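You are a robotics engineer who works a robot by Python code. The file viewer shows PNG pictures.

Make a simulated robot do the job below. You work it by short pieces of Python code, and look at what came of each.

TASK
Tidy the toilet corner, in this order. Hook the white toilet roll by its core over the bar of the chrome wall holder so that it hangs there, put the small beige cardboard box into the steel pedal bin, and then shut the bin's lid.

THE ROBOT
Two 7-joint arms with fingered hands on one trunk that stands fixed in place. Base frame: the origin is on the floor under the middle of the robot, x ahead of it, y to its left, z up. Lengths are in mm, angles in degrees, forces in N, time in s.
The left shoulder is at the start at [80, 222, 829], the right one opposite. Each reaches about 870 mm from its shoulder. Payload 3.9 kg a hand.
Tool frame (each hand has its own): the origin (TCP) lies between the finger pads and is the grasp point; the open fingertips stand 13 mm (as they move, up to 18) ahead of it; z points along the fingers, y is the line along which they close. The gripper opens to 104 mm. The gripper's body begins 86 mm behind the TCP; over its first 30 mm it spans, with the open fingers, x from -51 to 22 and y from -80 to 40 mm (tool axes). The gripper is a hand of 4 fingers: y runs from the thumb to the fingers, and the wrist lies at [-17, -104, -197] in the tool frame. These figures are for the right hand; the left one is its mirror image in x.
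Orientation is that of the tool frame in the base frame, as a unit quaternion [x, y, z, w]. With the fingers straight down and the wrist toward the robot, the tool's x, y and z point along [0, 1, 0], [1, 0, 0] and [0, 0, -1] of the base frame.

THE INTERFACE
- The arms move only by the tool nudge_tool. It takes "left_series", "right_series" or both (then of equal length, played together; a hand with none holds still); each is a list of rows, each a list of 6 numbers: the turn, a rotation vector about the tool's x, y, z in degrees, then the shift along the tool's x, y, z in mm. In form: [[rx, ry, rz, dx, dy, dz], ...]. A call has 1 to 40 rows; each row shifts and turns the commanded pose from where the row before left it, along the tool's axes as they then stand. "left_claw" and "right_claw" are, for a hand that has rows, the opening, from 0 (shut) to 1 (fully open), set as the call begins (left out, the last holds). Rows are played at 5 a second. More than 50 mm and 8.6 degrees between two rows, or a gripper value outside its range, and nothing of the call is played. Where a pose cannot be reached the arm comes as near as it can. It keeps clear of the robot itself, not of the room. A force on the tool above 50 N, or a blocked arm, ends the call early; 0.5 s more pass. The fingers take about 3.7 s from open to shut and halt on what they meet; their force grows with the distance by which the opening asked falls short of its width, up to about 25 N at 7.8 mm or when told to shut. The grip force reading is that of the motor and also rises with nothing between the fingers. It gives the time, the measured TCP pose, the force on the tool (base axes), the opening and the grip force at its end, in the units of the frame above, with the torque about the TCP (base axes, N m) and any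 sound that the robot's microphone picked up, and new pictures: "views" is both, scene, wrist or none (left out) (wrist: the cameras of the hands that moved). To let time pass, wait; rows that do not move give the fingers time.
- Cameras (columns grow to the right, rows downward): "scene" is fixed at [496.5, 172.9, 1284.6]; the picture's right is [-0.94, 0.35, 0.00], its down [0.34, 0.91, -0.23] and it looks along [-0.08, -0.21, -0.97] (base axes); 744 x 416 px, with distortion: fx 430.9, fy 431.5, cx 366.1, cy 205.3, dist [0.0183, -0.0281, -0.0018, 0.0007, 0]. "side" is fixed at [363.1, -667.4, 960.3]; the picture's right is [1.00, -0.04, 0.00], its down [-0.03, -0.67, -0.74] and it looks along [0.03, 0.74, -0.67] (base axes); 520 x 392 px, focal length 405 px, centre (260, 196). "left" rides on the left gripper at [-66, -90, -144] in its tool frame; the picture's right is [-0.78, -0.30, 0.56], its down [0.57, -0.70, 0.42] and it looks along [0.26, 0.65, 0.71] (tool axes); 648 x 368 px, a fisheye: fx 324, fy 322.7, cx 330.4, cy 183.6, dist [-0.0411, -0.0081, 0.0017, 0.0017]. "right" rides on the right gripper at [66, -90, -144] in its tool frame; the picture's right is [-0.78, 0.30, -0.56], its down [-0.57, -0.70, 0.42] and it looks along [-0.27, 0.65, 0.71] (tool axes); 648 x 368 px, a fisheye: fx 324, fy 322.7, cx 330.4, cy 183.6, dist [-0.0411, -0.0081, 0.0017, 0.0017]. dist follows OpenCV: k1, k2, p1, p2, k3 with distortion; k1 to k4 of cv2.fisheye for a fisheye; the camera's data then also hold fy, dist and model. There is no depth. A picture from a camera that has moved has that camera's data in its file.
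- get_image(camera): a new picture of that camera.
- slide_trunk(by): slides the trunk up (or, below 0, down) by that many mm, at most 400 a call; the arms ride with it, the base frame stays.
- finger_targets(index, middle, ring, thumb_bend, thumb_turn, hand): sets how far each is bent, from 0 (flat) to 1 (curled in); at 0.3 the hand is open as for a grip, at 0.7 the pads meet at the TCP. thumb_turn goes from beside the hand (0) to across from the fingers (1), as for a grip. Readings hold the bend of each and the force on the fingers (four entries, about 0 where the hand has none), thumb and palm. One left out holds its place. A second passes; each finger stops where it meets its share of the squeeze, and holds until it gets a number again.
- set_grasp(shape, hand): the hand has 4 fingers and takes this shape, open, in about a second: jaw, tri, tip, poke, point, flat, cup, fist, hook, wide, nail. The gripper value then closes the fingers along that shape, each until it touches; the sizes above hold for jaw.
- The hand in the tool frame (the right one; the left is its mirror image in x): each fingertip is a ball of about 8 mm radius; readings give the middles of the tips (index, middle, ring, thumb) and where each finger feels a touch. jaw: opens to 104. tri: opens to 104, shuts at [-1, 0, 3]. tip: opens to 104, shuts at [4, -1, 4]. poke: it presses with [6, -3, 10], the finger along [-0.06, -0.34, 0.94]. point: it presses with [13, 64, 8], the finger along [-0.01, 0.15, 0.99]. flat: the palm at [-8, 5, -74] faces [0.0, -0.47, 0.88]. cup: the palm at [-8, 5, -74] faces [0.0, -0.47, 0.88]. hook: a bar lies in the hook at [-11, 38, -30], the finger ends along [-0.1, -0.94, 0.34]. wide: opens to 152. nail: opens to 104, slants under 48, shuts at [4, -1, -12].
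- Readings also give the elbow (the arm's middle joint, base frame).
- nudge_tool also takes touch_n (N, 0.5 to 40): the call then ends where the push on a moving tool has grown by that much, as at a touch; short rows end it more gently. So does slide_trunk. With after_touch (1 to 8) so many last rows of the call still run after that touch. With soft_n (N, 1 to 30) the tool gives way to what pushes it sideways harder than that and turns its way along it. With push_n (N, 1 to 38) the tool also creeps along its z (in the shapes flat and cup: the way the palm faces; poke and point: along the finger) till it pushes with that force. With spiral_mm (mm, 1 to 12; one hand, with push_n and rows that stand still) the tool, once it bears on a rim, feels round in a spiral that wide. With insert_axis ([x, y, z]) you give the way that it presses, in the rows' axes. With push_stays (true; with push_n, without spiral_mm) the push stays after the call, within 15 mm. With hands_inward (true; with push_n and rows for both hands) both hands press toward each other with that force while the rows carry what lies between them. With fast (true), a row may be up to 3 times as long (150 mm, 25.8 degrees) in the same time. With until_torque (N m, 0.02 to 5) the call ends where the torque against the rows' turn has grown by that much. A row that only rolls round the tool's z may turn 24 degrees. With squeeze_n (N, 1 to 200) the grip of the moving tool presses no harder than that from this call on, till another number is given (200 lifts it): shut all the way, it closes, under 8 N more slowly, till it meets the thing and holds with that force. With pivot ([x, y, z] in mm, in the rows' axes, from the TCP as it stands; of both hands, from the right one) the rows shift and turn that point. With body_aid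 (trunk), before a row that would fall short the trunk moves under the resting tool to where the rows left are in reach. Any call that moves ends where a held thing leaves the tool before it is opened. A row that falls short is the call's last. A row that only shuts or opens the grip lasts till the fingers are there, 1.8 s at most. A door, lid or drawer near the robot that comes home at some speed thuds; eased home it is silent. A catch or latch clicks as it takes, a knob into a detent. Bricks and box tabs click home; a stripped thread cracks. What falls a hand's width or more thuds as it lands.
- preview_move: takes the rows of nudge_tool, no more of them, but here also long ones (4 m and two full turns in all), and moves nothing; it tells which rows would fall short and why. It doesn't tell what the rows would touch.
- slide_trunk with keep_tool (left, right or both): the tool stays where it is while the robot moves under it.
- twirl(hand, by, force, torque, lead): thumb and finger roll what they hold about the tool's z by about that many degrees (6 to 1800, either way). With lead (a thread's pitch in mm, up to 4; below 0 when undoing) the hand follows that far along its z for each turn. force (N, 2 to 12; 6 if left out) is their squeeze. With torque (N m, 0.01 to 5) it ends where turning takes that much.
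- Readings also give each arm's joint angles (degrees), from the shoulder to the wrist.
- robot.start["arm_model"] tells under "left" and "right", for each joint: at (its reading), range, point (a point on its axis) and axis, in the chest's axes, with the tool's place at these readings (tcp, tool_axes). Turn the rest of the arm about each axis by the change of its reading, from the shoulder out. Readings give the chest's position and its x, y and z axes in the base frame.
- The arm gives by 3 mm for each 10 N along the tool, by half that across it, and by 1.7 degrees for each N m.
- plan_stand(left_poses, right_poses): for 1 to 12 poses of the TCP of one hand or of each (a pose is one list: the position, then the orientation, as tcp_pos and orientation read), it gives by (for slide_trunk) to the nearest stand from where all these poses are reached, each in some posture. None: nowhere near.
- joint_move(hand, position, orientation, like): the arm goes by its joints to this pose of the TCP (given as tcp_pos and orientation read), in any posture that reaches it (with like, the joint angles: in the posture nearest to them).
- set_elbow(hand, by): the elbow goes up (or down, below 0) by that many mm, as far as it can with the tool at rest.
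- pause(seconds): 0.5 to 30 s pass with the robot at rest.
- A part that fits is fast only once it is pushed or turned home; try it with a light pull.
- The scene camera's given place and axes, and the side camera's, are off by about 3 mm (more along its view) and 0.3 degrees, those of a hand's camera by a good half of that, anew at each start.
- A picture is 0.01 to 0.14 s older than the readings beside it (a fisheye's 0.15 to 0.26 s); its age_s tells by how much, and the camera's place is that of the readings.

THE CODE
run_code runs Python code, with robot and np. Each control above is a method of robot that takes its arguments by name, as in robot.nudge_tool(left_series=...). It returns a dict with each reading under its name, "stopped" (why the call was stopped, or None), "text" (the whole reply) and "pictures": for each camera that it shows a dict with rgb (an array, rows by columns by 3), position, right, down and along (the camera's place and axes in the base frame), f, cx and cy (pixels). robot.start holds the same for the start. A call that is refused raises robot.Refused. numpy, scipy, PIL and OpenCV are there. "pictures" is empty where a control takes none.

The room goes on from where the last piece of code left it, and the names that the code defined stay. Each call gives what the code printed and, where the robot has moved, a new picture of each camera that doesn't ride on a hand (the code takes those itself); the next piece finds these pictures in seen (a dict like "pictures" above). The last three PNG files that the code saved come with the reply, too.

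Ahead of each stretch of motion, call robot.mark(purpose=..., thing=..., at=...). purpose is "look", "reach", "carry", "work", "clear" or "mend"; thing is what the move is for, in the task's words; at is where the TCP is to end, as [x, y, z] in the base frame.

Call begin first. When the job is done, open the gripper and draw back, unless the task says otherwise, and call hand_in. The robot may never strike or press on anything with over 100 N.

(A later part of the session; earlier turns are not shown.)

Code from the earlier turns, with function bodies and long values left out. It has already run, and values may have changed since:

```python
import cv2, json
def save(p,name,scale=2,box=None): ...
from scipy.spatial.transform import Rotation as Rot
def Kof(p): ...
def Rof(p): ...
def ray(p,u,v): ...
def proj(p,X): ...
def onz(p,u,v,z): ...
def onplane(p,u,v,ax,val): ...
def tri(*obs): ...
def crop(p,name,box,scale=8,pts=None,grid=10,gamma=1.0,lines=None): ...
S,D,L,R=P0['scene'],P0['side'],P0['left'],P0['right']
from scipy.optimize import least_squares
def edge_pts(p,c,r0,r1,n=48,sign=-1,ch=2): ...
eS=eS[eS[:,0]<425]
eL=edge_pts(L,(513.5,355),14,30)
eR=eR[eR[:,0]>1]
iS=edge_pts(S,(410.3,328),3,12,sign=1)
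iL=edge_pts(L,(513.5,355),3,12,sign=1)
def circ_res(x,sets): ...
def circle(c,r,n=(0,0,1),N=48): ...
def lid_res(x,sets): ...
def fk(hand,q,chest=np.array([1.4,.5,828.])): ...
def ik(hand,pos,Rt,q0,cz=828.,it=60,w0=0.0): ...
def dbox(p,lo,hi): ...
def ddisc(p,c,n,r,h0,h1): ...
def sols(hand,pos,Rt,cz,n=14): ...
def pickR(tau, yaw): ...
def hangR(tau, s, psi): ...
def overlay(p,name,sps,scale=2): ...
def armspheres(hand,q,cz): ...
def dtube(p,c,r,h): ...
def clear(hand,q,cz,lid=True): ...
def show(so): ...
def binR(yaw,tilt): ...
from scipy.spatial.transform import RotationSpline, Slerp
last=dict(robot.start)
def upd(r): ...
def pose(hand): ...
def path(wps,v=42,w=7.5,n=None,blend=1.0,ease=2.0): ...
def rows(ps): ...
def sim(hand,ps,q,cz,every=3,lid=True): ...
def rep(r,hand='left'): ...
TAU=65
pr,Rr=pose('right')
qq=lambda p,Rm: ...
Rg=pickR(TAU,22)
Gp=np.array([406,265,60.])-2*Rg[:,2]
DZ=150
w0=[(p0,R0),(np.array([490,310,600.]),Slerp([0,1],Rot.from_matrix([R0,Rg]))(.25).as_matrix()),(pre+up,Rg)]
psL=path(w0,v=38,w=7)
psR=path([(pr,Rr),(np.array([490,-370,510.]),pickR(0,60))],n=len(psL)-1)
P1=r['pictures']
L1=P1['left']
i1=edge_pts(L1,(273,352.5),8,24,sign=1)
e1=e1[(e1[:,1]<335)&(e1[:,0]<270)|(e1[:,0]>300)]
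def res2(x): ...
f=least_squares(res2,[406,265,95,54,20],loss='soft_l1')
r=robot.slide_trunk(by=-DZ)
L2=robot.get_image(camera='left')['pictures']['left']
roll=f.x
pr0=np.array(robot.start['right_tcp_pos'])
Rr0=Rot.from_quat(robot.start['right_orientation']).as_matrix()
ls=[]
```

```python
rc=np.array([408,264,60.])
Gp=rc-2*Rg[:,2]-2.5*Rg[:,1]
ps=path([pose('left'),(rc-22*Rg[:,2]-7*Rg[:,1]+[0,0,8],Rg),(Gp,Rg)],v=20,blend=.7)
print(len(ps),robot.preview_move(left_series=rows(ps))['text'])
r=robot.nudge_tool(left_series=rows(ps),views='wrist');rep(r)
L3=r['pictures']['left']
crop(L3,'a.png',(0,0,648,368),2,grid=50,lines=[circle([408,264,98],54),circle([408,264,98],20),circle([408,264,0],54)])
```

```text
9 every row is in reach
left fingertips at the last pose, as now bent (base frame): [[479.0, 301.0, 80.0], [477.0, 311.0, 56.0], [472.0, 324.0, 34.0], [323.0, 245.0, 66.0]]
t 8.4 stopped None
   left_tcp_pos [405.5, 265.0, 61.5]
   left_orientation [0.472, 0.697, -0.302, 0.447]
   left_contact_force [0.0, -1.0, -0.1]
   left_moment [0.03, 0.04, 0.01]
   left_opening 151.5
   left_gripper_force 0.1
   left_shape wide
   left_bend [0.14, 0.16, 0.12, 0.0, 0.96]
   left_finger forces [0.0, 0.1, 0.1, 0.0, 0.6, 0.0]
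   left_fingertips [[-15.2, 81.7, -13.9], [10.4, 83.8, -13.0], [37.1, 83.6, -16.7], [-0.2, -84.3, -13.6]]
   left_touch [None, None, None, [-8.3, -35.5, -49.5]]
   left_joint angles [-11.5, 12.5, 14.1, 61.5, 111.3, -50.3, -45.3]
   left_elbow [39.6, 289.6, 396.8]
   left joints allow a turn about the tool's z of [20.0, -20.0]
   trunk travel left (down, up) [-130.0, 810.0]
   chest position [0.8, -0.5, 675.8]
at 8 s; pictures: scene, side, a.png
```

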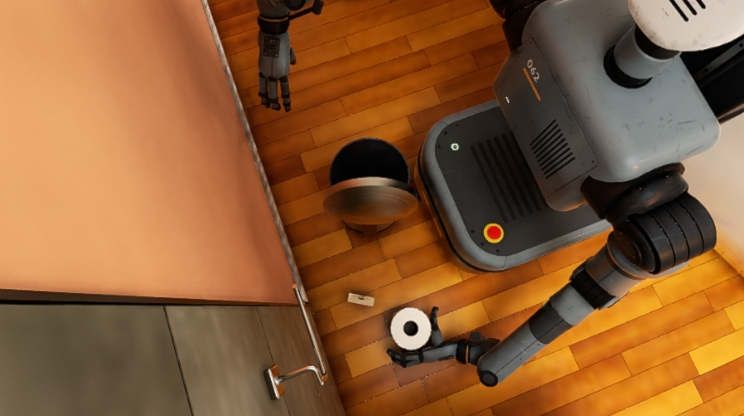

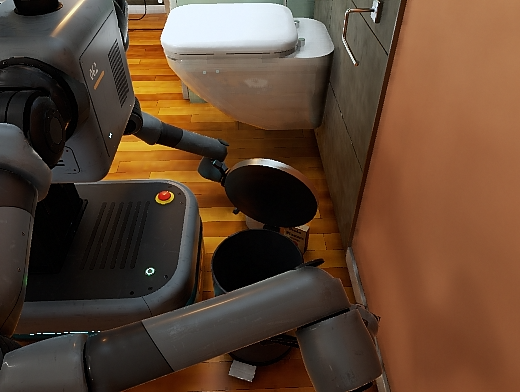

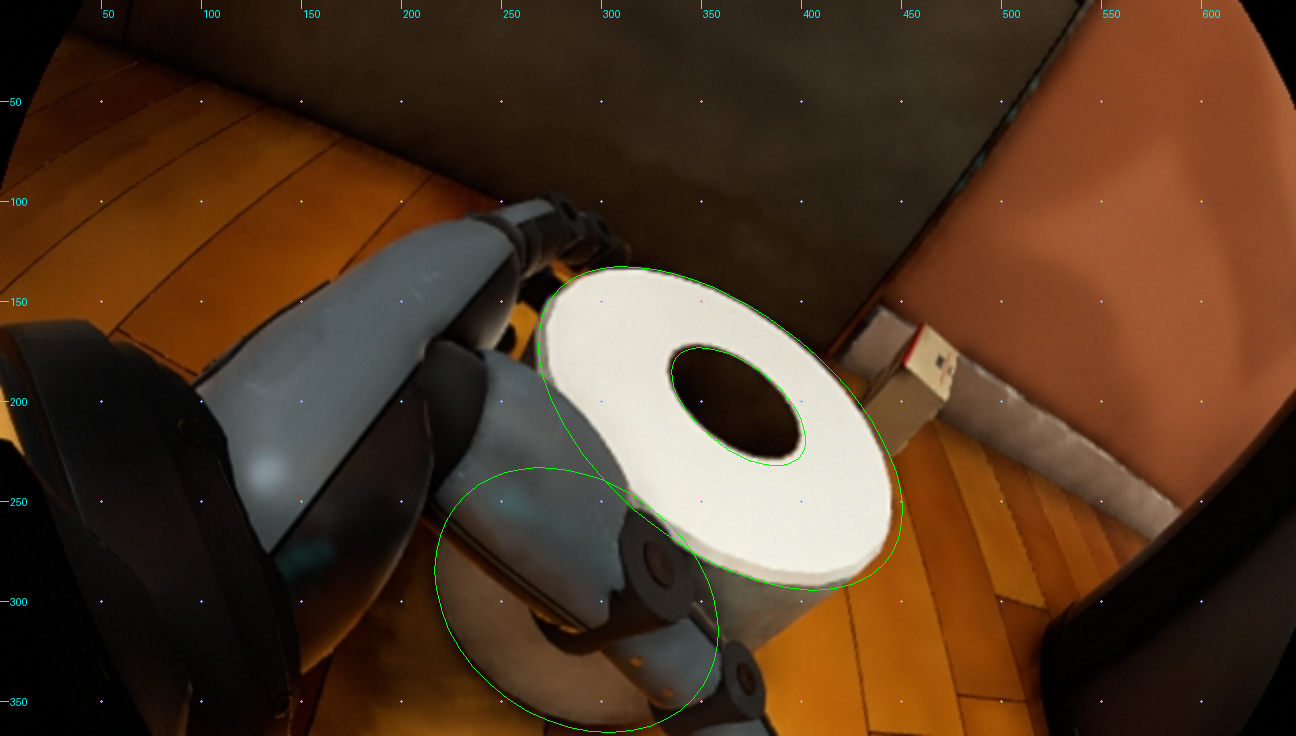

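```python
r=robot.nudge_tool(left_series=[[0]*6],left_claw=0.0,squeeze_n=14,views='wrist');rep(r)
L4=r['pictures']['left']
crop(L4,'a.png',(0,0,648,368),2,grid=50,lines=[circle([408,264,98],54),circle([408,264,98],20),circle([408,264,0],54)])
s=robot.get_image(camera='scene')['pictures']['scene']
crop(s,'b.png',(370,290,480,380),9,gamma=.7)
```

```text
t 11.3 stopped None
   left_tcp_pos [406.0, 265.2, 61.9]
   left_orientation [0.474, 0.696, -0.302, 0.447]
   left_contact_force [-1.3, 1.2, 3.6]
   left_mean force [0.19, 0.13, 0.27]
   left_moment [-0.03, -0.04, -0.05]
   left_opening 101.7
   left_gripper_force 13.7
   left_shape wide
   left_bend [0.37, 0.4, 0.36, 0.09, 0.98]
   left_finger forces [5.2, 5.3, 0.0, 0.0, 10.9, 0.0]
   left_fingertips [[-11.9, 49.5, 5.3], [10.9, 47.1, 3.4], [34.2, 52.1, 0.1], [0.6, -65.6, -3.4]]
   left_touch [[-11.9, 42.3, -13.9], [11.1, 40.9, 4.1], None, [-1.4, -57.9, -12.0]]
   left_joint angles [-11.4, 12.4, 14.2, 61.4, 111.3, -50.4, -45.4]
   left_elbow [39.6, 289.6, 396.8]
   left joints allow a turn about the tool's z of [20.0, -20.0]
   trunk travel left (down, up) [-130.0, 810.0]
   chest position [0.6, -0.6, 675.8]
at 11 s; pictures: scene, side, a.png, b.png
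```

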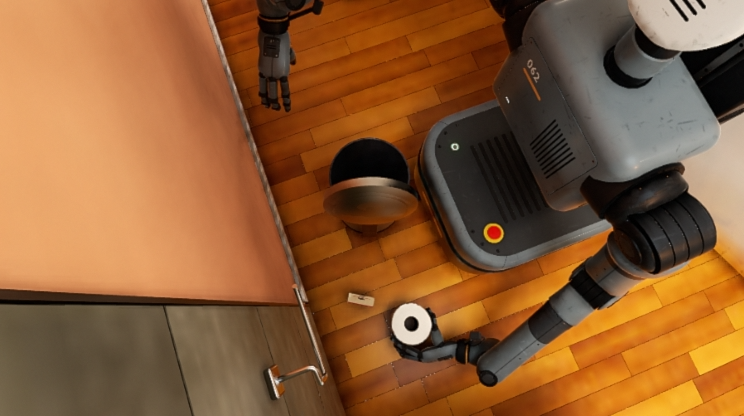

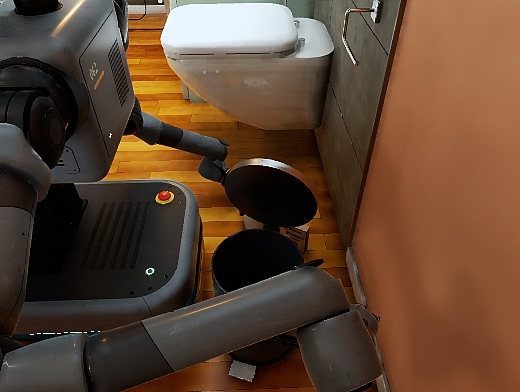

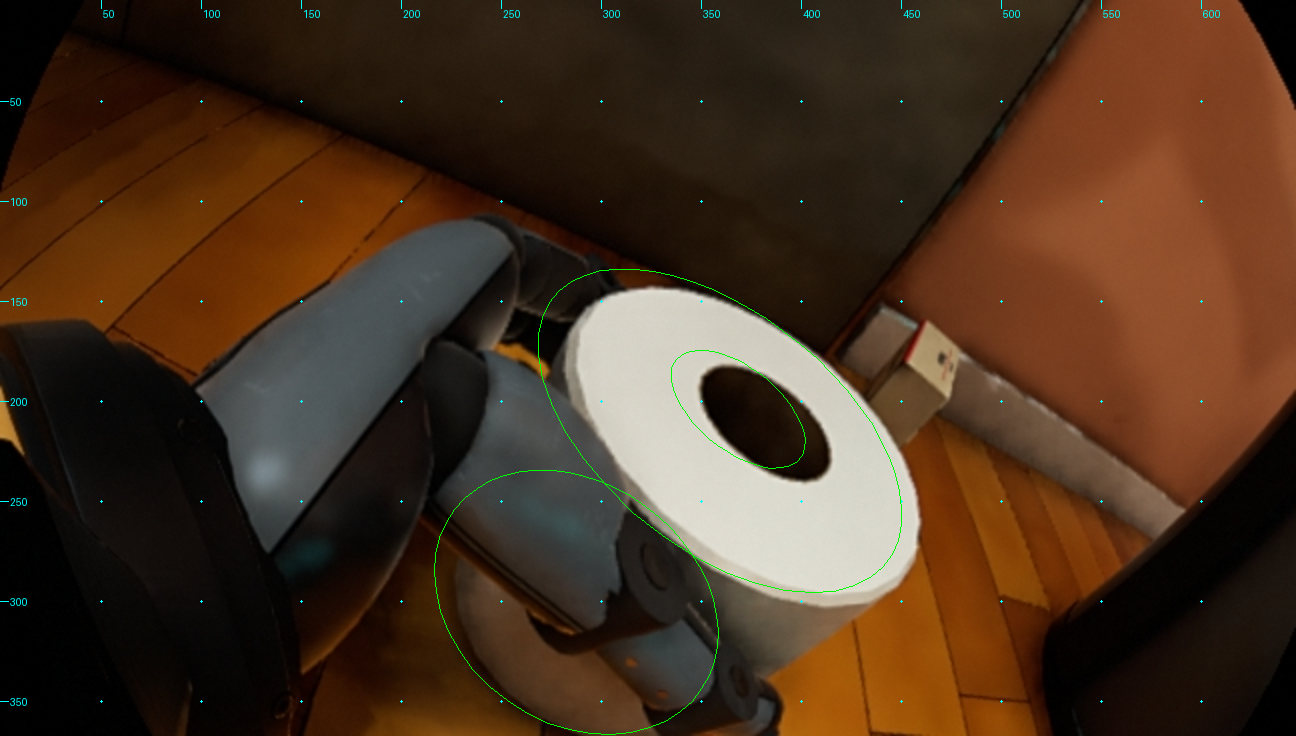

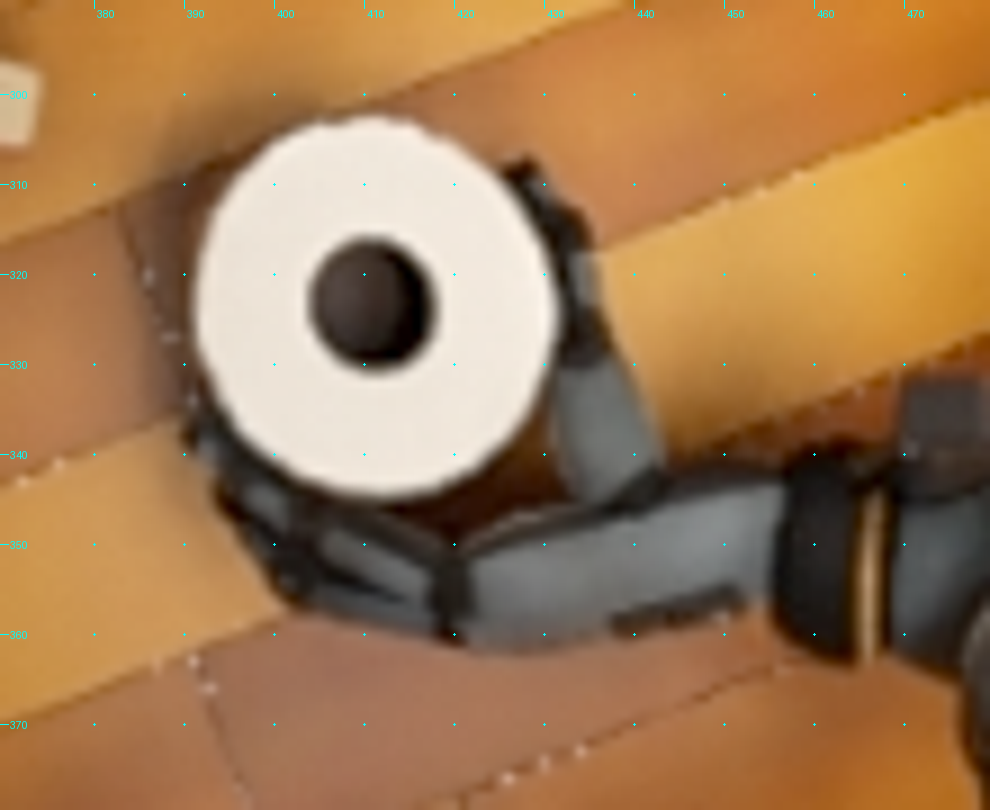

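```python
def hole_pts(p,seed,thr=None):
    g=p['rgb'].astype(float).mean(2);
    return edge_pts(p,seed,12,45,n=60,sign=1,ch=1)
def face_pts(p,seed):
    from scipy import ndimage as ni
    a=p['rgb'].astype(float)[:,:,2];ref=np.median(a[seed[1]-3:seed[1]+3,seed[0]-3:seed[0]+3])
    big=cv2.resize(a,None,fx=4,fy=4,interpolation=cv2.INTER_CUBIC)
    lab,_=ni.label(big>ref*.62);m=(lab==lab[seed[1]*4,seed[0]*4]).astype(np.uint8)
    cs,h=cv2.findContours(m,cv2.RETR_CCOMP,cv2.CHAIN_APPROX_NONE);cs=sorted(cs,key=lambda c:-cv2.contourArea(c))
    return [(c[::20,0]+.5)/4-.5 for c in cs[:2]]
def fit_face(p,tp,tR,seed,x0=None,rin=19.8):
    out,inn=face_pts(p,seed)
    def rays(e): return np.array([tR.T@ray(p,u,v)[1] for u,v in e])
    o=tR.T@(np.array(p['position'])-tp);do,di=rays(out),rays(inn)
    def ax(x): return np.array([np.sin(x[3])*np.cos(x[4]),np.sin(x[4]),np.cos(x[3])*np.cos(x[4])])
    def rad(x,d):
        n=ax(x);X=o+d*(((x[:3]-o)@n)/(d@n))[:,None];return np.linalg.norm(X-x[:3],axis=1)
    f=least_squares(lambda x:np.r_[rad(x,do)-53.3,2*(rad(x,di)-x[5])],[-35,-5,-10,np.radians(65),0,rin],loss='cauchy',f_scale=.5,x_scale=[1,1,1,.02,.02,1])
    return f.x[:3],ax(f.x),np.degrees(f.x[3:5]),f.x[5],cv2.fitEllipse(inn.astype(np.float32))
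tp,tR=pose('left')
print(fit_face(L3,np.array([405.5,265,61.5]),Rot.from_quat([0.472,0.697,-0.302,0.447]).as_matrix(),(320,170)))
print(fit_face(L4,tp,tR,(325,175)))
for i in range(3):
    r=robot.get_image(camera='left');L5=r['pictures']['left'];print(r.get('t'),fit_face(L5,tp,tR,(325,175)))
print(r['text'])
```

```text
(array([-32.388,   6.984,  -9.363]), array([ 0.91 , -0.004,  0.415]), array([65.462, -0.208]), np.float64(20.723243782691533), ((366.66058349609375, 200.4820098876953), (40.632381439208984, 78.767822265625), 128.31048583984375))
(array([-36.233,  -1.391,  -5.27 ]), array([ 0.907, -0.019,  0.422]), array([65.055, -1.069]), np.float64(20.59944767749312), ((382.14666748046875, 211.22640991210938), (40.516990661621094, 78.80834197998047), 129.03102111816406))
None (array([-35.55 ,  -2.538,  -6.22 ]), array([ 0.901, -0.003,  0.434]), array([64.293, -0.159]), np.float64(21.559904999628895), ((382.1680908203125, 211.2165985107422), (40.44837951660156, 78.90121459960938), 128.83839416503906))
None (array([-36.272,  -1.459,  -5.346]), array([ 0.906, -0.019,  0.422]), array([65.047, -1.111]), np.float64(20.581517105499383), ((382.2044677734375, 211.23329162597656), (40.43681335449219, 78.91071319580078), 128.8603057861328))
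None (array([-36.302,  -1.532,  -5.457]), array([ 0.907, -0.021,  0.422]), array([65.056, -1.188]), np.float64(20.5825656711156), ((382.2007751464844, 211.23118591308594), (40.435420989990234, 78.92460632324219), 128.85888671875))
taken
at 11 s; pictures: none, as the robot has not moved
```

```python
robot.mark(purpose='carry',thing='white toilet roll',at=[583.,160.,600.])
tp,tR=pose('left')
ps=path([(tp,tR),(tp+[6,0,70],tR)],v=24)
r=robot.nudge_tool(left_series=rows(ps),views='wrist');rep(r)
L5=r['pictures']['left'];tp,tR=pose('left');print(fit_face(L5,tp,tR,(325,175)))
crop(L5,'a.png',(0,0,648,368),2,grid=50)
```

```text
t 12.8 stopped None
   left_tcp_pos [412.1, 264.9, 130.7]
   left_orientation [0.473, 0.697, -0.302, 0.446]
   left_contact_force [-0.2, -0.9, -0.6]
   left_moment [0.0, -0.02, -0.06]
   left_opening 94.1
   left_gripper_force 13.8
   left_shape wide
   left_bend [0.42, 0.42, 0.36, 0.4, 0.98]
   left_finger forces [3.4, 7.5, 0.0, 0.0, 10.9, 0.0]
   left_fingertips [[-11.3, 43.8, 5.8], [11.2, 43.7, 4.6], [34.2, 52.1, 0.1], [0.9, -59.2, -0.1]]
   left_touch [[-10.9, 37.4, 3.7], [10.3, 39.0, 4.6], None, [1.5, -53.3, -4.6]]
   left_joint angles [-21.9, 15.6, 8.4, 85.6, 105.4, -42.3, -27.7]
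   left_elbow [-18.7, 304.0, 412.4]
   left joints allow a turn about the tool's z of [60.0, -10.0]
   trunk travel left (down, up) [-130.0, 810.0]
   chest position [0.8, -0.5, 675.7]
(array([-36.036,  -0.047,  -1.648]), array([ 0.884, -0.051,  0.465]), array([62.253, -2.948]), np.float64(20.216012696412356), ((381.6576843261719, 211.4598388671875), (40.11092758178711, 75.17327880859375), 124.55110931396484))
at 13 s; pictures: scene, side, a.png
```

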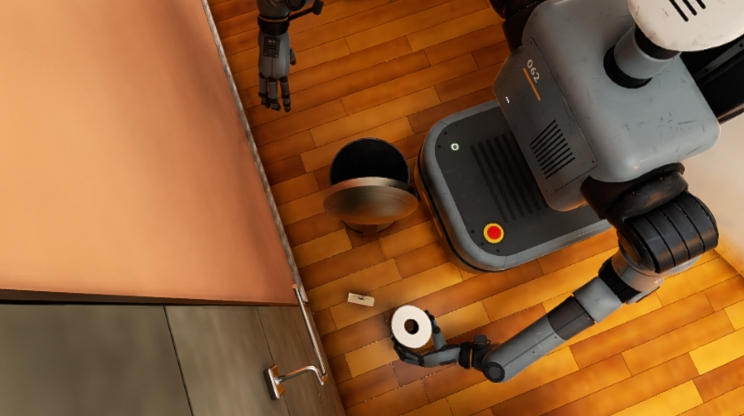

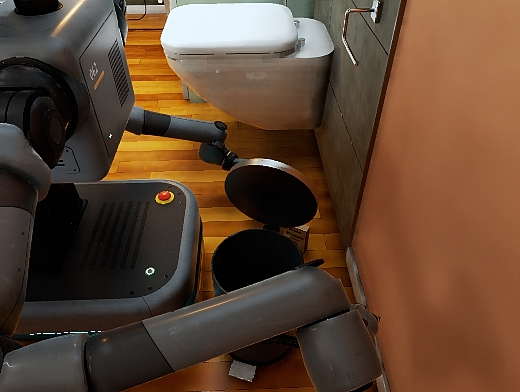

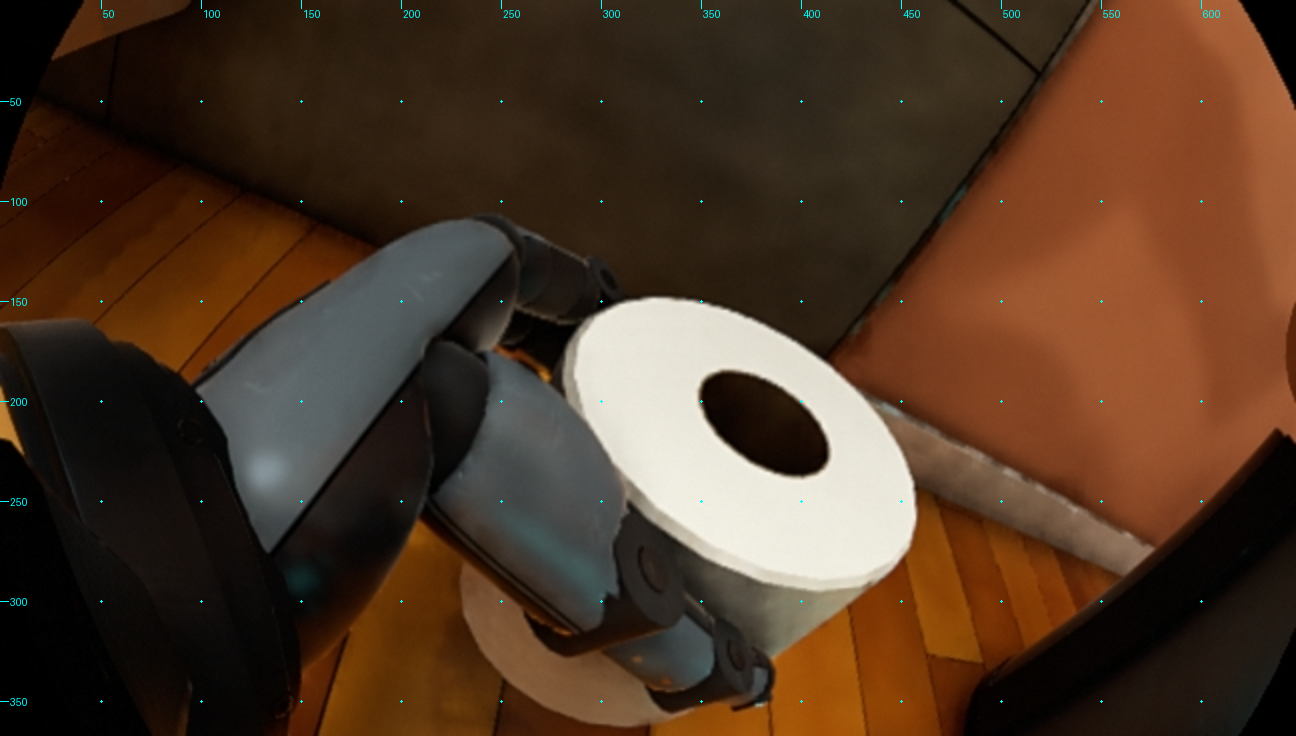

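```python
r=robot.pause(seconds=1.0);rep(r)
L6=robot.get_image(camera='left')['pictures']['left'];tp,tR=pose('left');ff=fit_face(L6,tp,tR,(325,175));print(ff)
c=tp+tR@ff[0];n=tR@ff[1]
tips=[tp+tR@np.array(f) for f in last['left_fingertips']]
crop(L6,'a.png',(200,90,480,368),4,grid=50,gamma=.7,lines=[circle(c,53.3,n),circle(c+98*n,53.3,n)],pts=tips)
s=robot.get_image(camera='scene')['pictures']['scene']
crop(s,'b.png',(370,290,480,380),9,gamma=.7,lines=[circle(c,53.3,n),circle(c,20,n)],pts=tips)
```

```text
t 13.8 stopped None
   left_tcp_pos [412.3, 264.8, 130.7]
   left_orientation [0.473, 0.697, -0.301, 0.447]
   left_contact_force [0.3, 0.2, -1.4]
   left_mean force [0.0, 0.03, -0.85]
   left_moment [0.01, -0.01, -0.02]
   left_opening 94.1
   left_gripper_force 14.2
   left_shape wide
   left_bend [0.42, 0.42, 0.36, 0.4, 0.98]
   left_finger forces [3.7, 7.1, 0.0, 0.1, 10.8, 0.0]
   left_fingertips [[-11.3, 43.8, 5.8], [11.2, 43.7, 4.6], [34.2, 52.1, 0.1], [0.9, -59.2, -0.1]]
   left_touch [[-11.6, 38.0, 4.2], [11.3, 38.4, 3.6], None, [-0.2, -52.4, -5.1]]
   left_joint angles [-21.9, 15.6, 8.5, 85.5, 105.5, -42.4, -27.9]
   left_elbow [-18.7, 304.0, 412.4]
   trunk travel left (down, up) [-130.0, 810.0]
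   chest position [0.8, -0.5, 675.7]
(array([-35.951,   0.33 ,  -0.741]), array([ 0.887, -0.053,  0.459]), array([62.642, -3.036]), np.float64(20.107216312743), ((382.2235107421875, 211.58245849609375), (39.430450439453125, 74.66374969482422), 124.88026428222656))
at 14 s; pictures: scene, side, a.png, b.png
```

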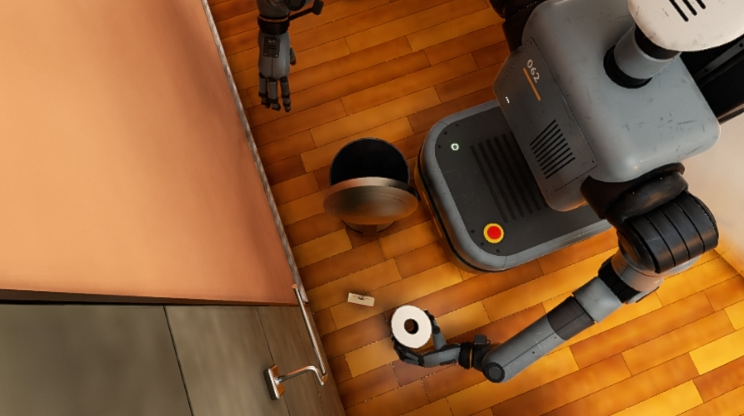

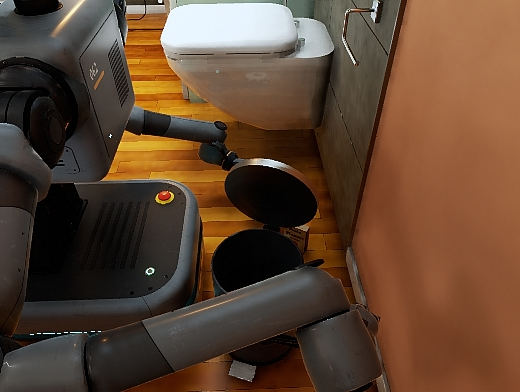

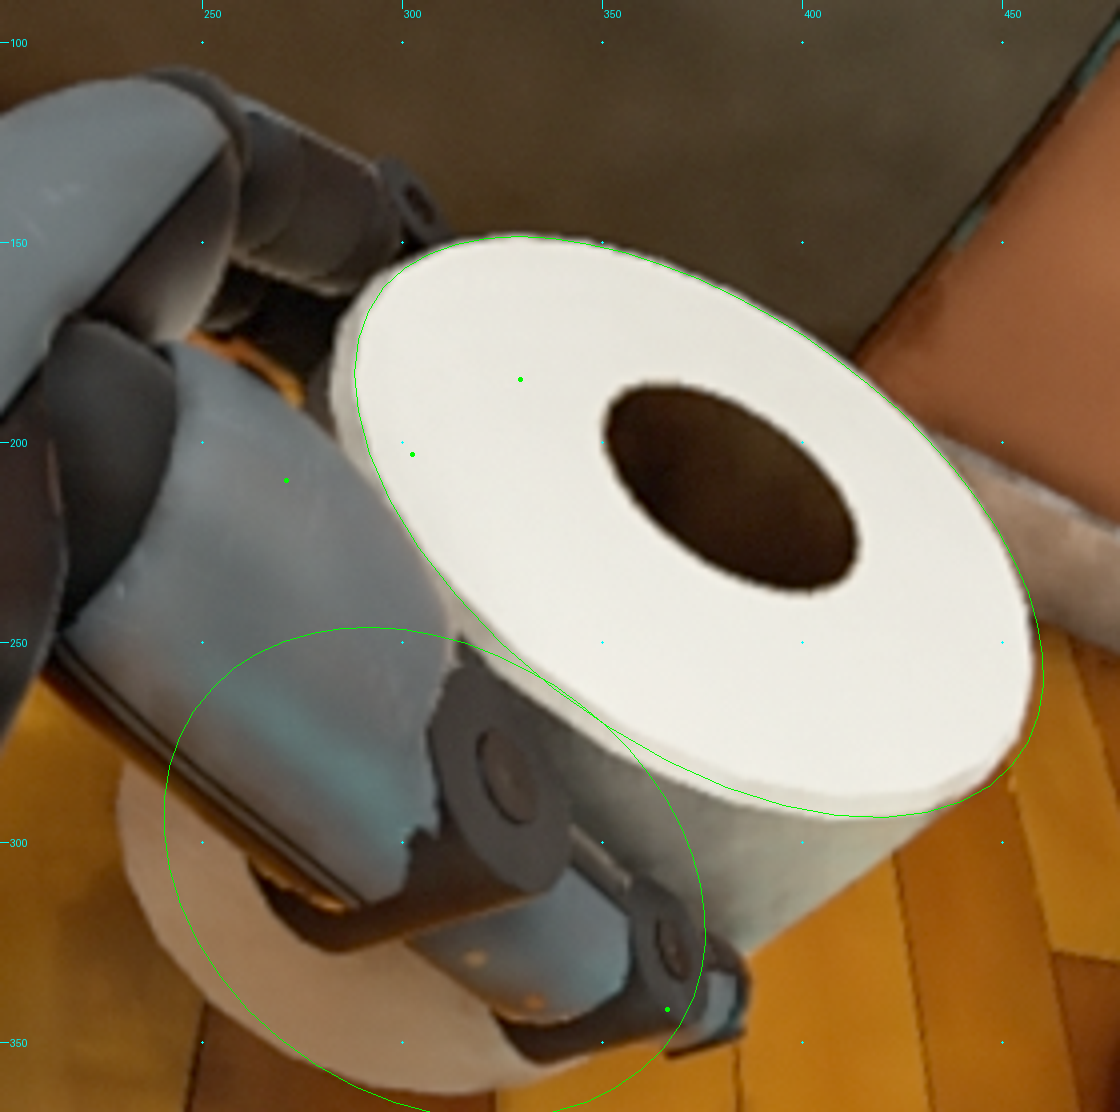

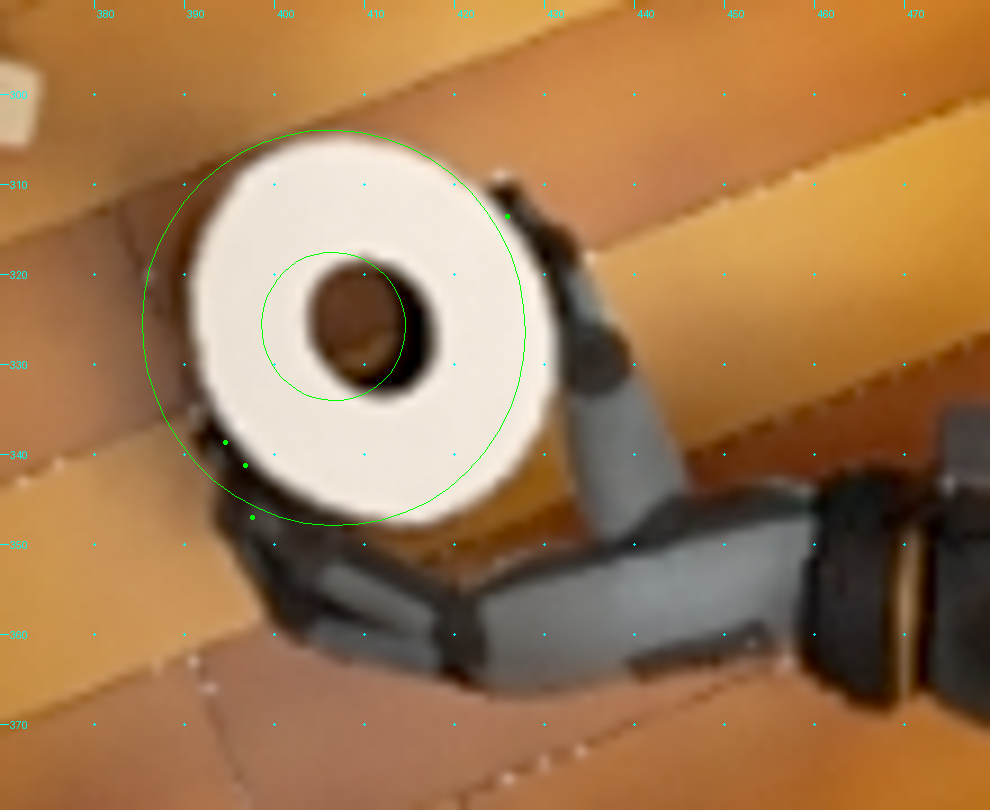

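```python
r=robot.nudge_tool(left_series=[[0]*6]*2,squeeze_n=7,views='none');rep(r)
L6=robot.get_image(camera='left')['pictures']['left'];tp,tR=pose('left');ff=fit_face(L6,tp,tR,(325,175));print(ff)
c=tp+tR@ff[0];n=tR@ff[1]
tips=[tp+tR@np.array(f) for f in last['left_fingertips']]
crop(L6,'a.png',(200,90,480,368),4,grid=50,gamma=.7,lines=[circle(c,53.3,n),circle(c+98*n,53.3,n)],pts=tips)
s=robot.get_image(camera='scene')['pictures']['scene']
crop(s,'b.png',(370,290,480,380),9,gamma=.7,lines=[circle(c,53.3,n),circle(c,20,n)],pts=tips)
```

```text
t 14.7 stopped None
   left_tcp_pos [412.3, 264.8, 130.7]
   left_orientation [0.473, 0.697, -0.301, 0.447]
   left_contact_force [-0.2, 0.0, -0.8]
   left_mean force [0.08, -0.13, -0.92]
   left_moment [0.0, 0.0, -0.03]
   left_opening 95.6
   left_gripper_force 6.7
   left_shape wide
   left_bend [0.41, 0.43, 0.35, 0.4, 0.98]
   left_finger forces [0.2, 5.2, 0.0, 0.0, 5.4, 0.0]
   left_fingertips [[-11.6, 45.9, 4.5], [11.1, 43.0, 3.7], [34.2, 52.1, 0.1], [1.1, -63.0, -1.4]]
   left_touch [None, [11.4, 38.1, 3.3], None, [0.4, -55.4, -9.9]]
   left_joint angles [-21.9, 15.6, 8.5, 85.5, 105.5, -42.4, -27.9]
   left_elbow [-18.7, 304.0, 412.4]
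   left joints allow a turn about the tool's z of [60.0, -10.0]
   trunk travel left (down, up) [-130.0, 810.0]
   chest position [0.8, -0.5, 675.7]
(array([-36.659,  -1.849,  -1.485]), array([ 0.898, -0.051,  0.437]), array([64.029, -2.897]), np.float64(20.282217820627444), ((383.89678955078125, 213.40769958496094), (38.78196716308594, 75.571533203125), 127.043212890625))
at 15 s; pictures: scene, side, a.png, b.png
```

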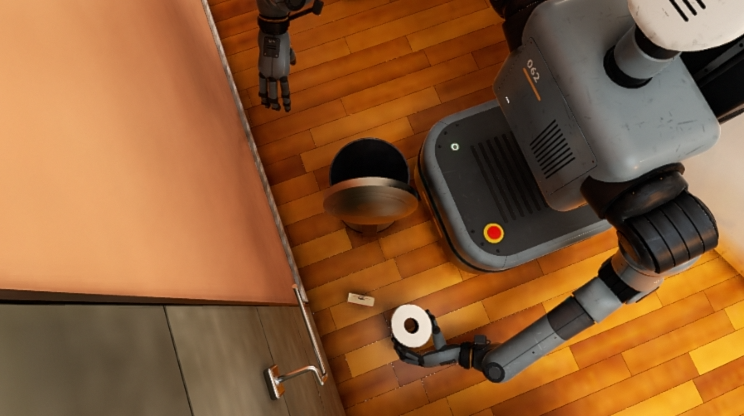

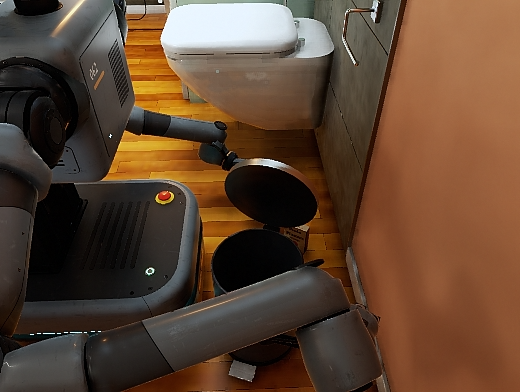

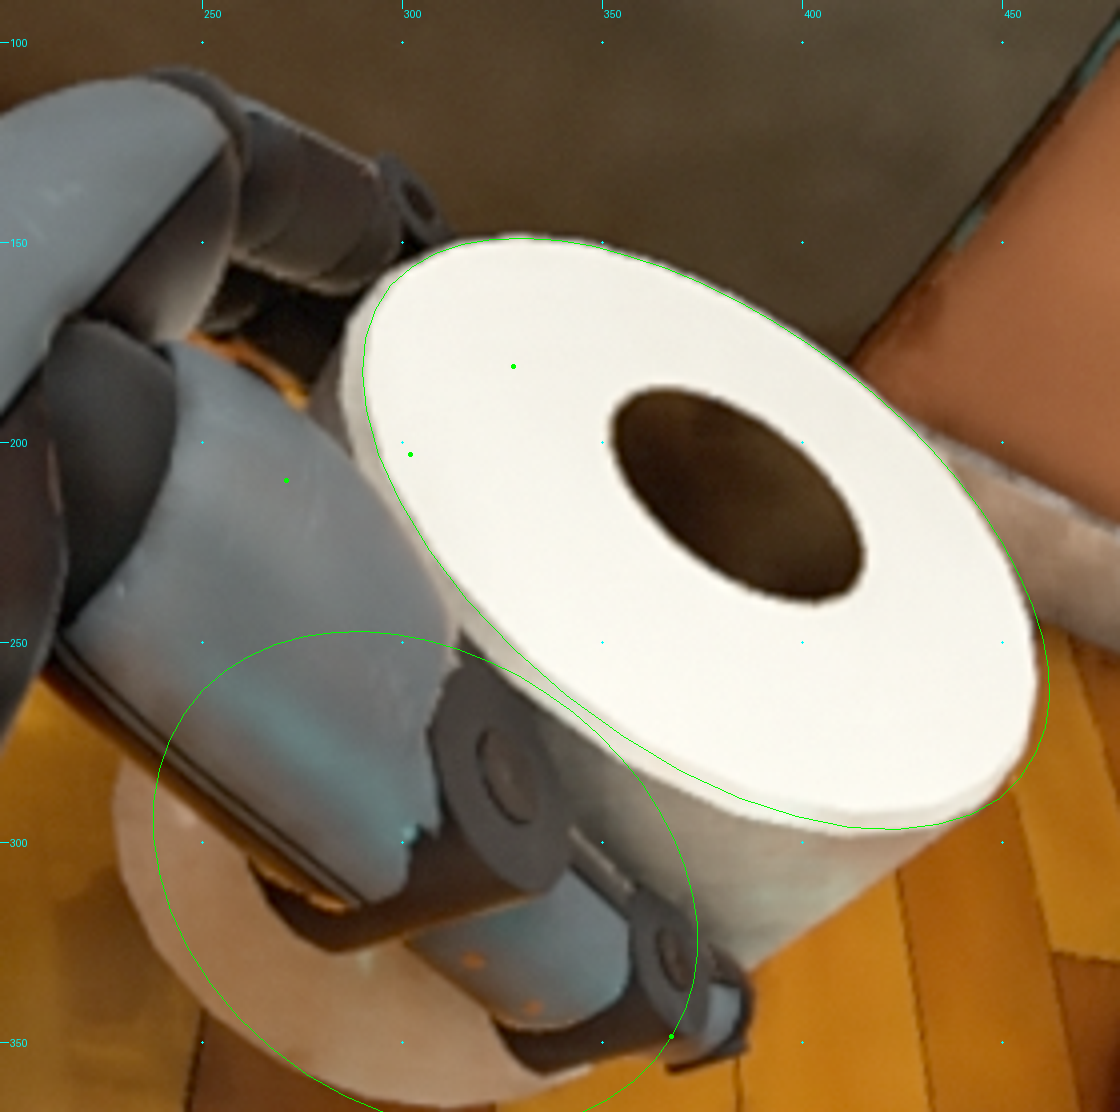

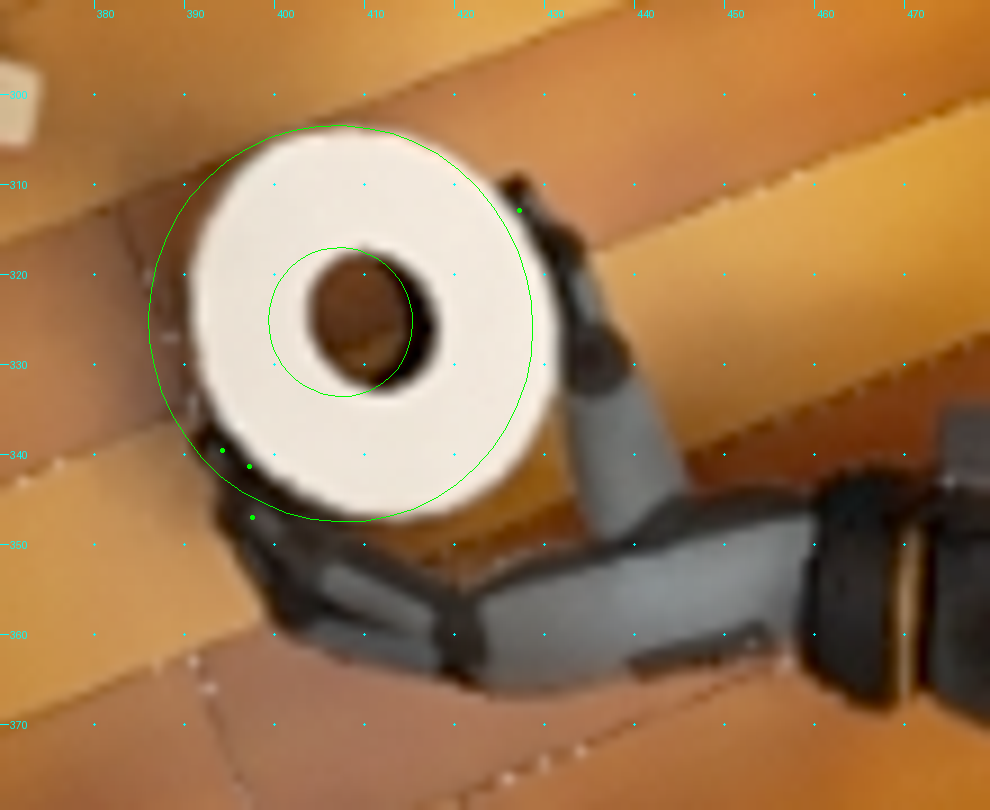

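```python
o,d=ray(L6,*proj(L6,c)[0])
X,e=tri((s,410.8,325.2),(L6,*proj(L6,c)[0]));print(X,e,tR.T@(X-tp))
ct=np.array([-37.5,-5.5,-7.5]);at_=np.array([np.sin(np.radians(67)),-0.015,np.cos(np.radians(67))]);at_/=np.linalg.norm(at_)
def hang_pose(center,psi,ct,at_,Lr=98):
    yt=np.array([0,1.,0]);yt-=at_*(yt@at_);yt/=np.linalg.norm(yt)
    A=np.c_[at_,yt,np.cross(at_,yt)]
    a=np.array([0,1.,0]);yb=np.array([np.sin(np.radians(psi)),0,np.cos(np.radians(psi))])
    Rm=np.c_[a,yb,np.cross(a,yb)]@A.T
    return np.array(center,float)-Rm@(ct+at_*Lr/2),Rm
cz=last['chest position'][2]
for psi in (33,40,45):
    hp=hang_pose([581,36,607],psi,ct,at_);print(psi,hp[0],[(hp[0]+hp[1]@np.array(f)).round() for f in last['left_fingertips']])
    for off in ([0,0,0],[-70,10,10]):
        so=[x for x in sols('left',hp[0]+off,hp[1],cz,60) if x[1][5]<0]
        for x in sorted(so,key=lambda x:x[1][1])[::5]:
            cc=clear('left',x[1],cz);print('  ',off,x[1],cc['lid'],cc['chest'],cc['holder'])
```

```text
[408.3 254.4 169.3] [0.9, 0.9] [-38.493  -7.449  -8.771]
33 [577.803  24.363 616.303] [array([610.,  15., 650.]), array([601.,  35., 653.]), array([595.,  55., 668.]), array([542.,  26., 564.])]
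   [0, 0, 0] [  9. -21. -35. 105. -86. -55.  40.] 31 -31 90
   [0, 0, 0] [  9. -21. -35. 105. -86. -54.  40.] 31 -31 91
   [0, 0, 0] [  9. -21. -35. 105. -86. -54.  40.] 31 -31 91
   [0, 0, 0] [ 17. -10. -39. 106. -76. -66.  42.] 22 0 91
   [0, 0, 0] [ 23.  -2. -42. 106. -70. -73.  45.] 17 24 88
   [0, 0, 0] [ 31.   7. -48. 108. -61. -83.  49.] 26 53 95
   [0, 0, 0] [  51.   26.  -63.  111.  -41. -101.   64.] 44 113 87
   [0, 0, 0] [  66.   34.  -77.  114.  -25. -110.   78.] 46 133 92
   [-70, 10, 10] [ -5. -21. -46. 117. -91. -54.  36.] 80 -31 135
   [-70, 10, 10] [ -5. -21. -46. 117. -91. -54.  36.] 80 -31 135
   [-70, 10, 10] [  4. -13. -47. 117. -84. -64.  36.] 71 -8 139
   [-70, 10, 10] [ 13.  -5. -48. 118. -77. -74.  38.] 62 12 136
   [-70, 10, 10] [ 24.   6. -52. 119. -68. -87.  43.] 56 45 135
   [-70, 10, 10] [  38.   18.  -60.  121.  -56. -101.   51.] 62 85 141
   [-70, 10, 10] [  51.   28.  -69.  123.  -43. -113.   61.] 69 113 135
40 [578.96   24.363 616.624] [array([615.,  15., 646.]), array([606.,  35., 650.]), array([603.,  55., 665.]), array([537.,  26., 569.])]
   [0, 0, 0] [ 15. -21. -35. 105. -76. -63.  31.] 41 -33 89
   [0, 0, 0] [ 15. -21. -35. 105. -76. -63.  31.] 41 -33 89
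   [0, 0, 0] [ 16. -20. -35. 105. -75. -64.  31.] 40 -29 87
   [0, 0, 0] [ 16. -19. -35. 106. -74. -66.  31.] 39 -26 81
   [0, 0, 0] [ 23.  -9. -39. 106. -67. -74.  35.] 29 5 87
   [0, 0, 0] [ 30.   1. -43. 108. -58. -84.  40.] 36 37 81
   [0, 0, 0] [ 41.  14. -51. 110. -46. -95.  49.] 52 80 82
   [0, 0, 0] [  57.   28.  -65.  113.  -28. -106.   65.] 66 120 86
   [0, 0, 0] [  90.   42.  -94.  121.    5. -112.   97.] 78 139 86
   [-70, 10, 10] [  3. -21. -46. 117. -81. -66.  26.] 89 -32 130
   [-70, 10, 10] [  3. -21. -46. 117. -81. -65.  26.] 89 -32 131
   [-70, 10, 10] [  3. -21. -46. 117. -81. -66.  26.] 89 -32 130
   [-70, 10, 10] [  7. -17. -46. 118. -78. -70.  27.] 84 -21 130
   [-70, 10, 10] [ 16.  -8. -47. 118. -71. -80.  30.] 68 4 129
   [-70, 10, 10] [ 29.   5. -51. 120. -60. -94.  37.] 66 45 130
45 [579.807  24.363 616.765] [array([618.,  15., 643.]), array([610.,  35., 648.]), array([608.,  55., 663.]), array([534.,  26., 573.])]
   [0, 0, 0] [ 19. -21. -34. 105. -70. -70.  26.] 45 -31 83
   [0, 0, 0] [ 19. -21. -34. 105. -70. -70.  26.] 45 -31 83
   [0, 0, 0] [ 19. -21. -34. 105. -70. -70.  26.] 45 -31 83
   [0, 0, 0] [ 23. -15. -36. 106. -66. -75.  28.] 39 -12 83
   [0, 0, 0] [ 34.   1. -43. 108. -53. -89.  37.] 46 40 83
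   [0, 0, 0] [  45.   15.  -51.  110.  -39. -100.   48.] 68 85 77
   [0, 0, 0] [  52.   22.  -58.  112.  -29. -105.   56.] 74 106 85
   [0, 0, 0] [  75.   38.  -78.  118.   -3. -112.   81.] 90 140 81
   [-70, 10, 10] [  9. -21. -45. 117. -75. -74.  21.] 89 -34 127
   [-70, 10, 10] [  8. -21. -45. 117. -75. -73.  21.] 89 -33 126
   [-70, 10, 10] [  9. -20. -45. 117. -75. -74.  21.] 87 -31 126
   [-70, 10, 10] [ 19. -10. -46. 118. -67. -85.  25.] 70 -2 126
   [-70, 10, 10] [ 24.  -4. -47. 119. -62. -91.  28.] 67 18 123
   [-70, 10, 10] [  37.   10.  -52.  121.  -49. -104.   38.] 78 65 121
   [-70, 10, 10] [  46.   19.  -58.  123.  -38. -112.   48.] 90 95 124
at 15 s; pictures: none, as the robot has not moved
```

```python
PSI=38
hp=hang_pose([580,32,607],PSI,ct,at_);Rh=hp[1]
tp,tR=pose('left');sl=Slerp([0,1],Rot.from_matrix([tR,Rh]))
w1=[(tp,tR),(np.array([485,235,330.]),sl(.45).as_matrix()),(np.array([495,150,580.]),sl(.95).as_matrix()),(np.array([500,25,620.]),Rh),hp]
ps=path(w1,v=32,w=6,blend=.9,ease=3)
hold=np.vstack([np.linspace(a,b,20) for a,b in [([590,104,611],[590,110,606]),([590,110,606],[590,243,606]),([590,243,606],[589,244,664]),([589,244,664],[589,221,677]),([589,221,677],[645,221,677])]])
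for p,Rm in ps[10:]:
    print(p.round(),round(ddisc(hold,p+Rm@ct,Rm@at_,56,0,98).min()-4))
print(len(ps),robot.preview_move(left_series=rows(ps))['text'])
print(robot.preview_move(left_series=rows(w1+[hang_pose([582,175,607],PSI,ct,at_)]))['text'])
```

```text
[487. 220. 374.] 190
[488. 210. 404.] 163
[489. 200. 434.] 137
[490. 190. 464.] 112
[492. 179. 494.] 89
[493. 169. 523.] 68
[494. 157. 552.] 52
[495. 140. 575.] 41
[496. 115. 590.] 35
[498.  86. 600.] 31
[501.  58. 609.] 27
[510.  36. 616.] 19
[533.  25. 618.] 14
[557.  22. 617.] 18
[572.  21. 617.] 19
[578.  20. 617.] 19
26 every row is in reach
left fingertips at the last pose, as now bent (base frame): [[613.0, 10.0, 646.0], [604.0, 30.0, 650.0], [601.0, 50.0, 665.0], [538.0, 21.0, 567.0]]
every row is in reach
left fingertips at the last pose, as now bent (base frame): [[615.0, 153.0, 646.0], [606.0, 173.0, 650.0], [603.0, 193.0, 665.0], [540.0, 164.0, 567.0]]
at 15 s; pictures: scene, side
```

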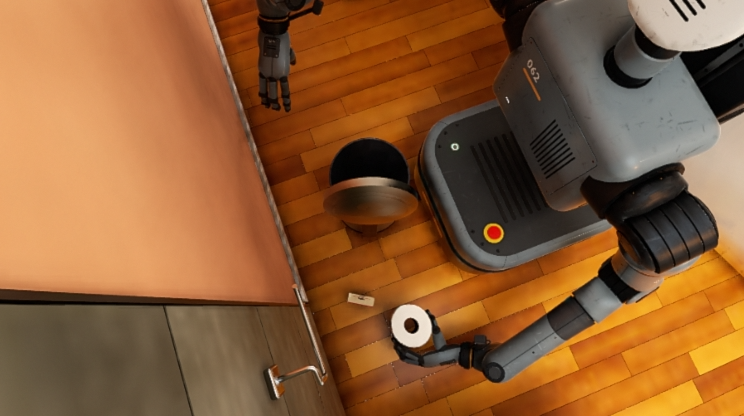

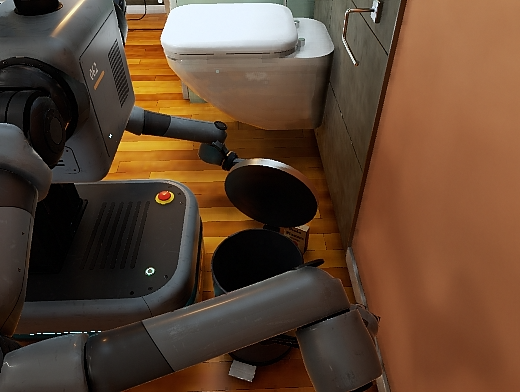

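```python
hp=hang_pose([576,28,607],PSI,ct,at_)
w1=[(tp,tR),(np.array([485,235,330.]),sl(.45).as_matrix()),(np.array([492,150,580.]),sl(.95).as_matrix()),(np.array([497,20,620.]),Rh),hp]
ps=path(w1,v=32,w=6,blend=.9,ease=3)
t=robot.preview_move(left_series=rows(ps))['text'];print(t)
assert t.startswith('every row')
r=robot.nudge_tool(left_series=rows(ps),squeeze_n=9,views='none');rep(r)
def look():
    return {c:robot.get_image(camera=c)['pictures'][c] for c in ('scene','side','left','right')}
V=look();tp,tR=pose('left');print(fit_face(V['left'],tp,tR,(325,175)));print(clear('left',last['left_joint angles'],last['chest position'][2]))
def rolllines():
    tp,tR=pose('left');c=tp+tR@ct;n=tR@at_
    return [circle(c,53.5,n),circle(c,20,n),circle(c+98*n,53.5,n),circle(c+98*n,20,n),hold]
crop(V['left'],'a.png',(0,0,648,368),2,grid=50,gamma=.8,lines=rolllines())
crop(V['scene'],'b.png',(220,170,400,400),5,lines=rolllines())
crop(V['side'],'c.png',(310,0,420,130),8,lines=rolllines())
```

```text
every row is in reach
left fingertips at the last pose, as now bent (base frame): [[609.0, 6.0, 645.0], [600.0, 26.0, 650.0], [597.0, 46.0, 665.0], [534.0, 16.0, 567.0]]
t 20.2 stopped None
   left_tcp_pos [572.0, 15.2, 614.5]
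   left_orientation [0.566, 0.681, 0.43, 0.175]
   left_contact_force [-0.3, -0.4, -1.5]
   left_moment [-0.02, -0.03, -0.03]
   left_opening 94.8
   left_gripper_force 9.1
   left_shape wide
   left_bend [0.42, 0.43, 0.35, 0.21, 0.97]
   left_finger forces [1.6, 5.6, 0.0, 0.0, 8.2, 0.1]
   left_fingertips [[-10.8, 43.2, 4.1], [10.8, 43.1, 5.6], [34.5, 53.4, 1.4], [0.4, -63.0, -2.0]]
   left_touch [[-11.0, 37.4, 3.4], [11.0, 37.1, 4.5], None, [-0.9, -54.4, -7.1]]
   left_joint angles [39.1, 11.4, -51.9, 108.4, -50.5, -93.4, 49.8]
   left_elbow [277.0, 233.1, 465.5]
   left joints allow a turn about the tool's z of [290.0, -60.0]
   trunk travel left (down, up) [-130.0, 810.0]
   chest position [0.9, -0.6, 675.6]
(array([ -91.23 ,  -45.521, -122.277]), array([ 0.743,  0.578, -0.338]), array([114.469,  35.322]), np.float64(53.3), ((384.1273193359375, 212.82559204101562), (39.406158447265625, 76.4350357055664), 125.7281723022461))
{'wall': 105, 'floor': 406, 'toilet': 228, 'base': 179, 'chest': 71, 'bin': 222, 'holder': 96, 'lid': 40}
at 20 s; pictures: scene, side, a.png, b.png, c.png
```

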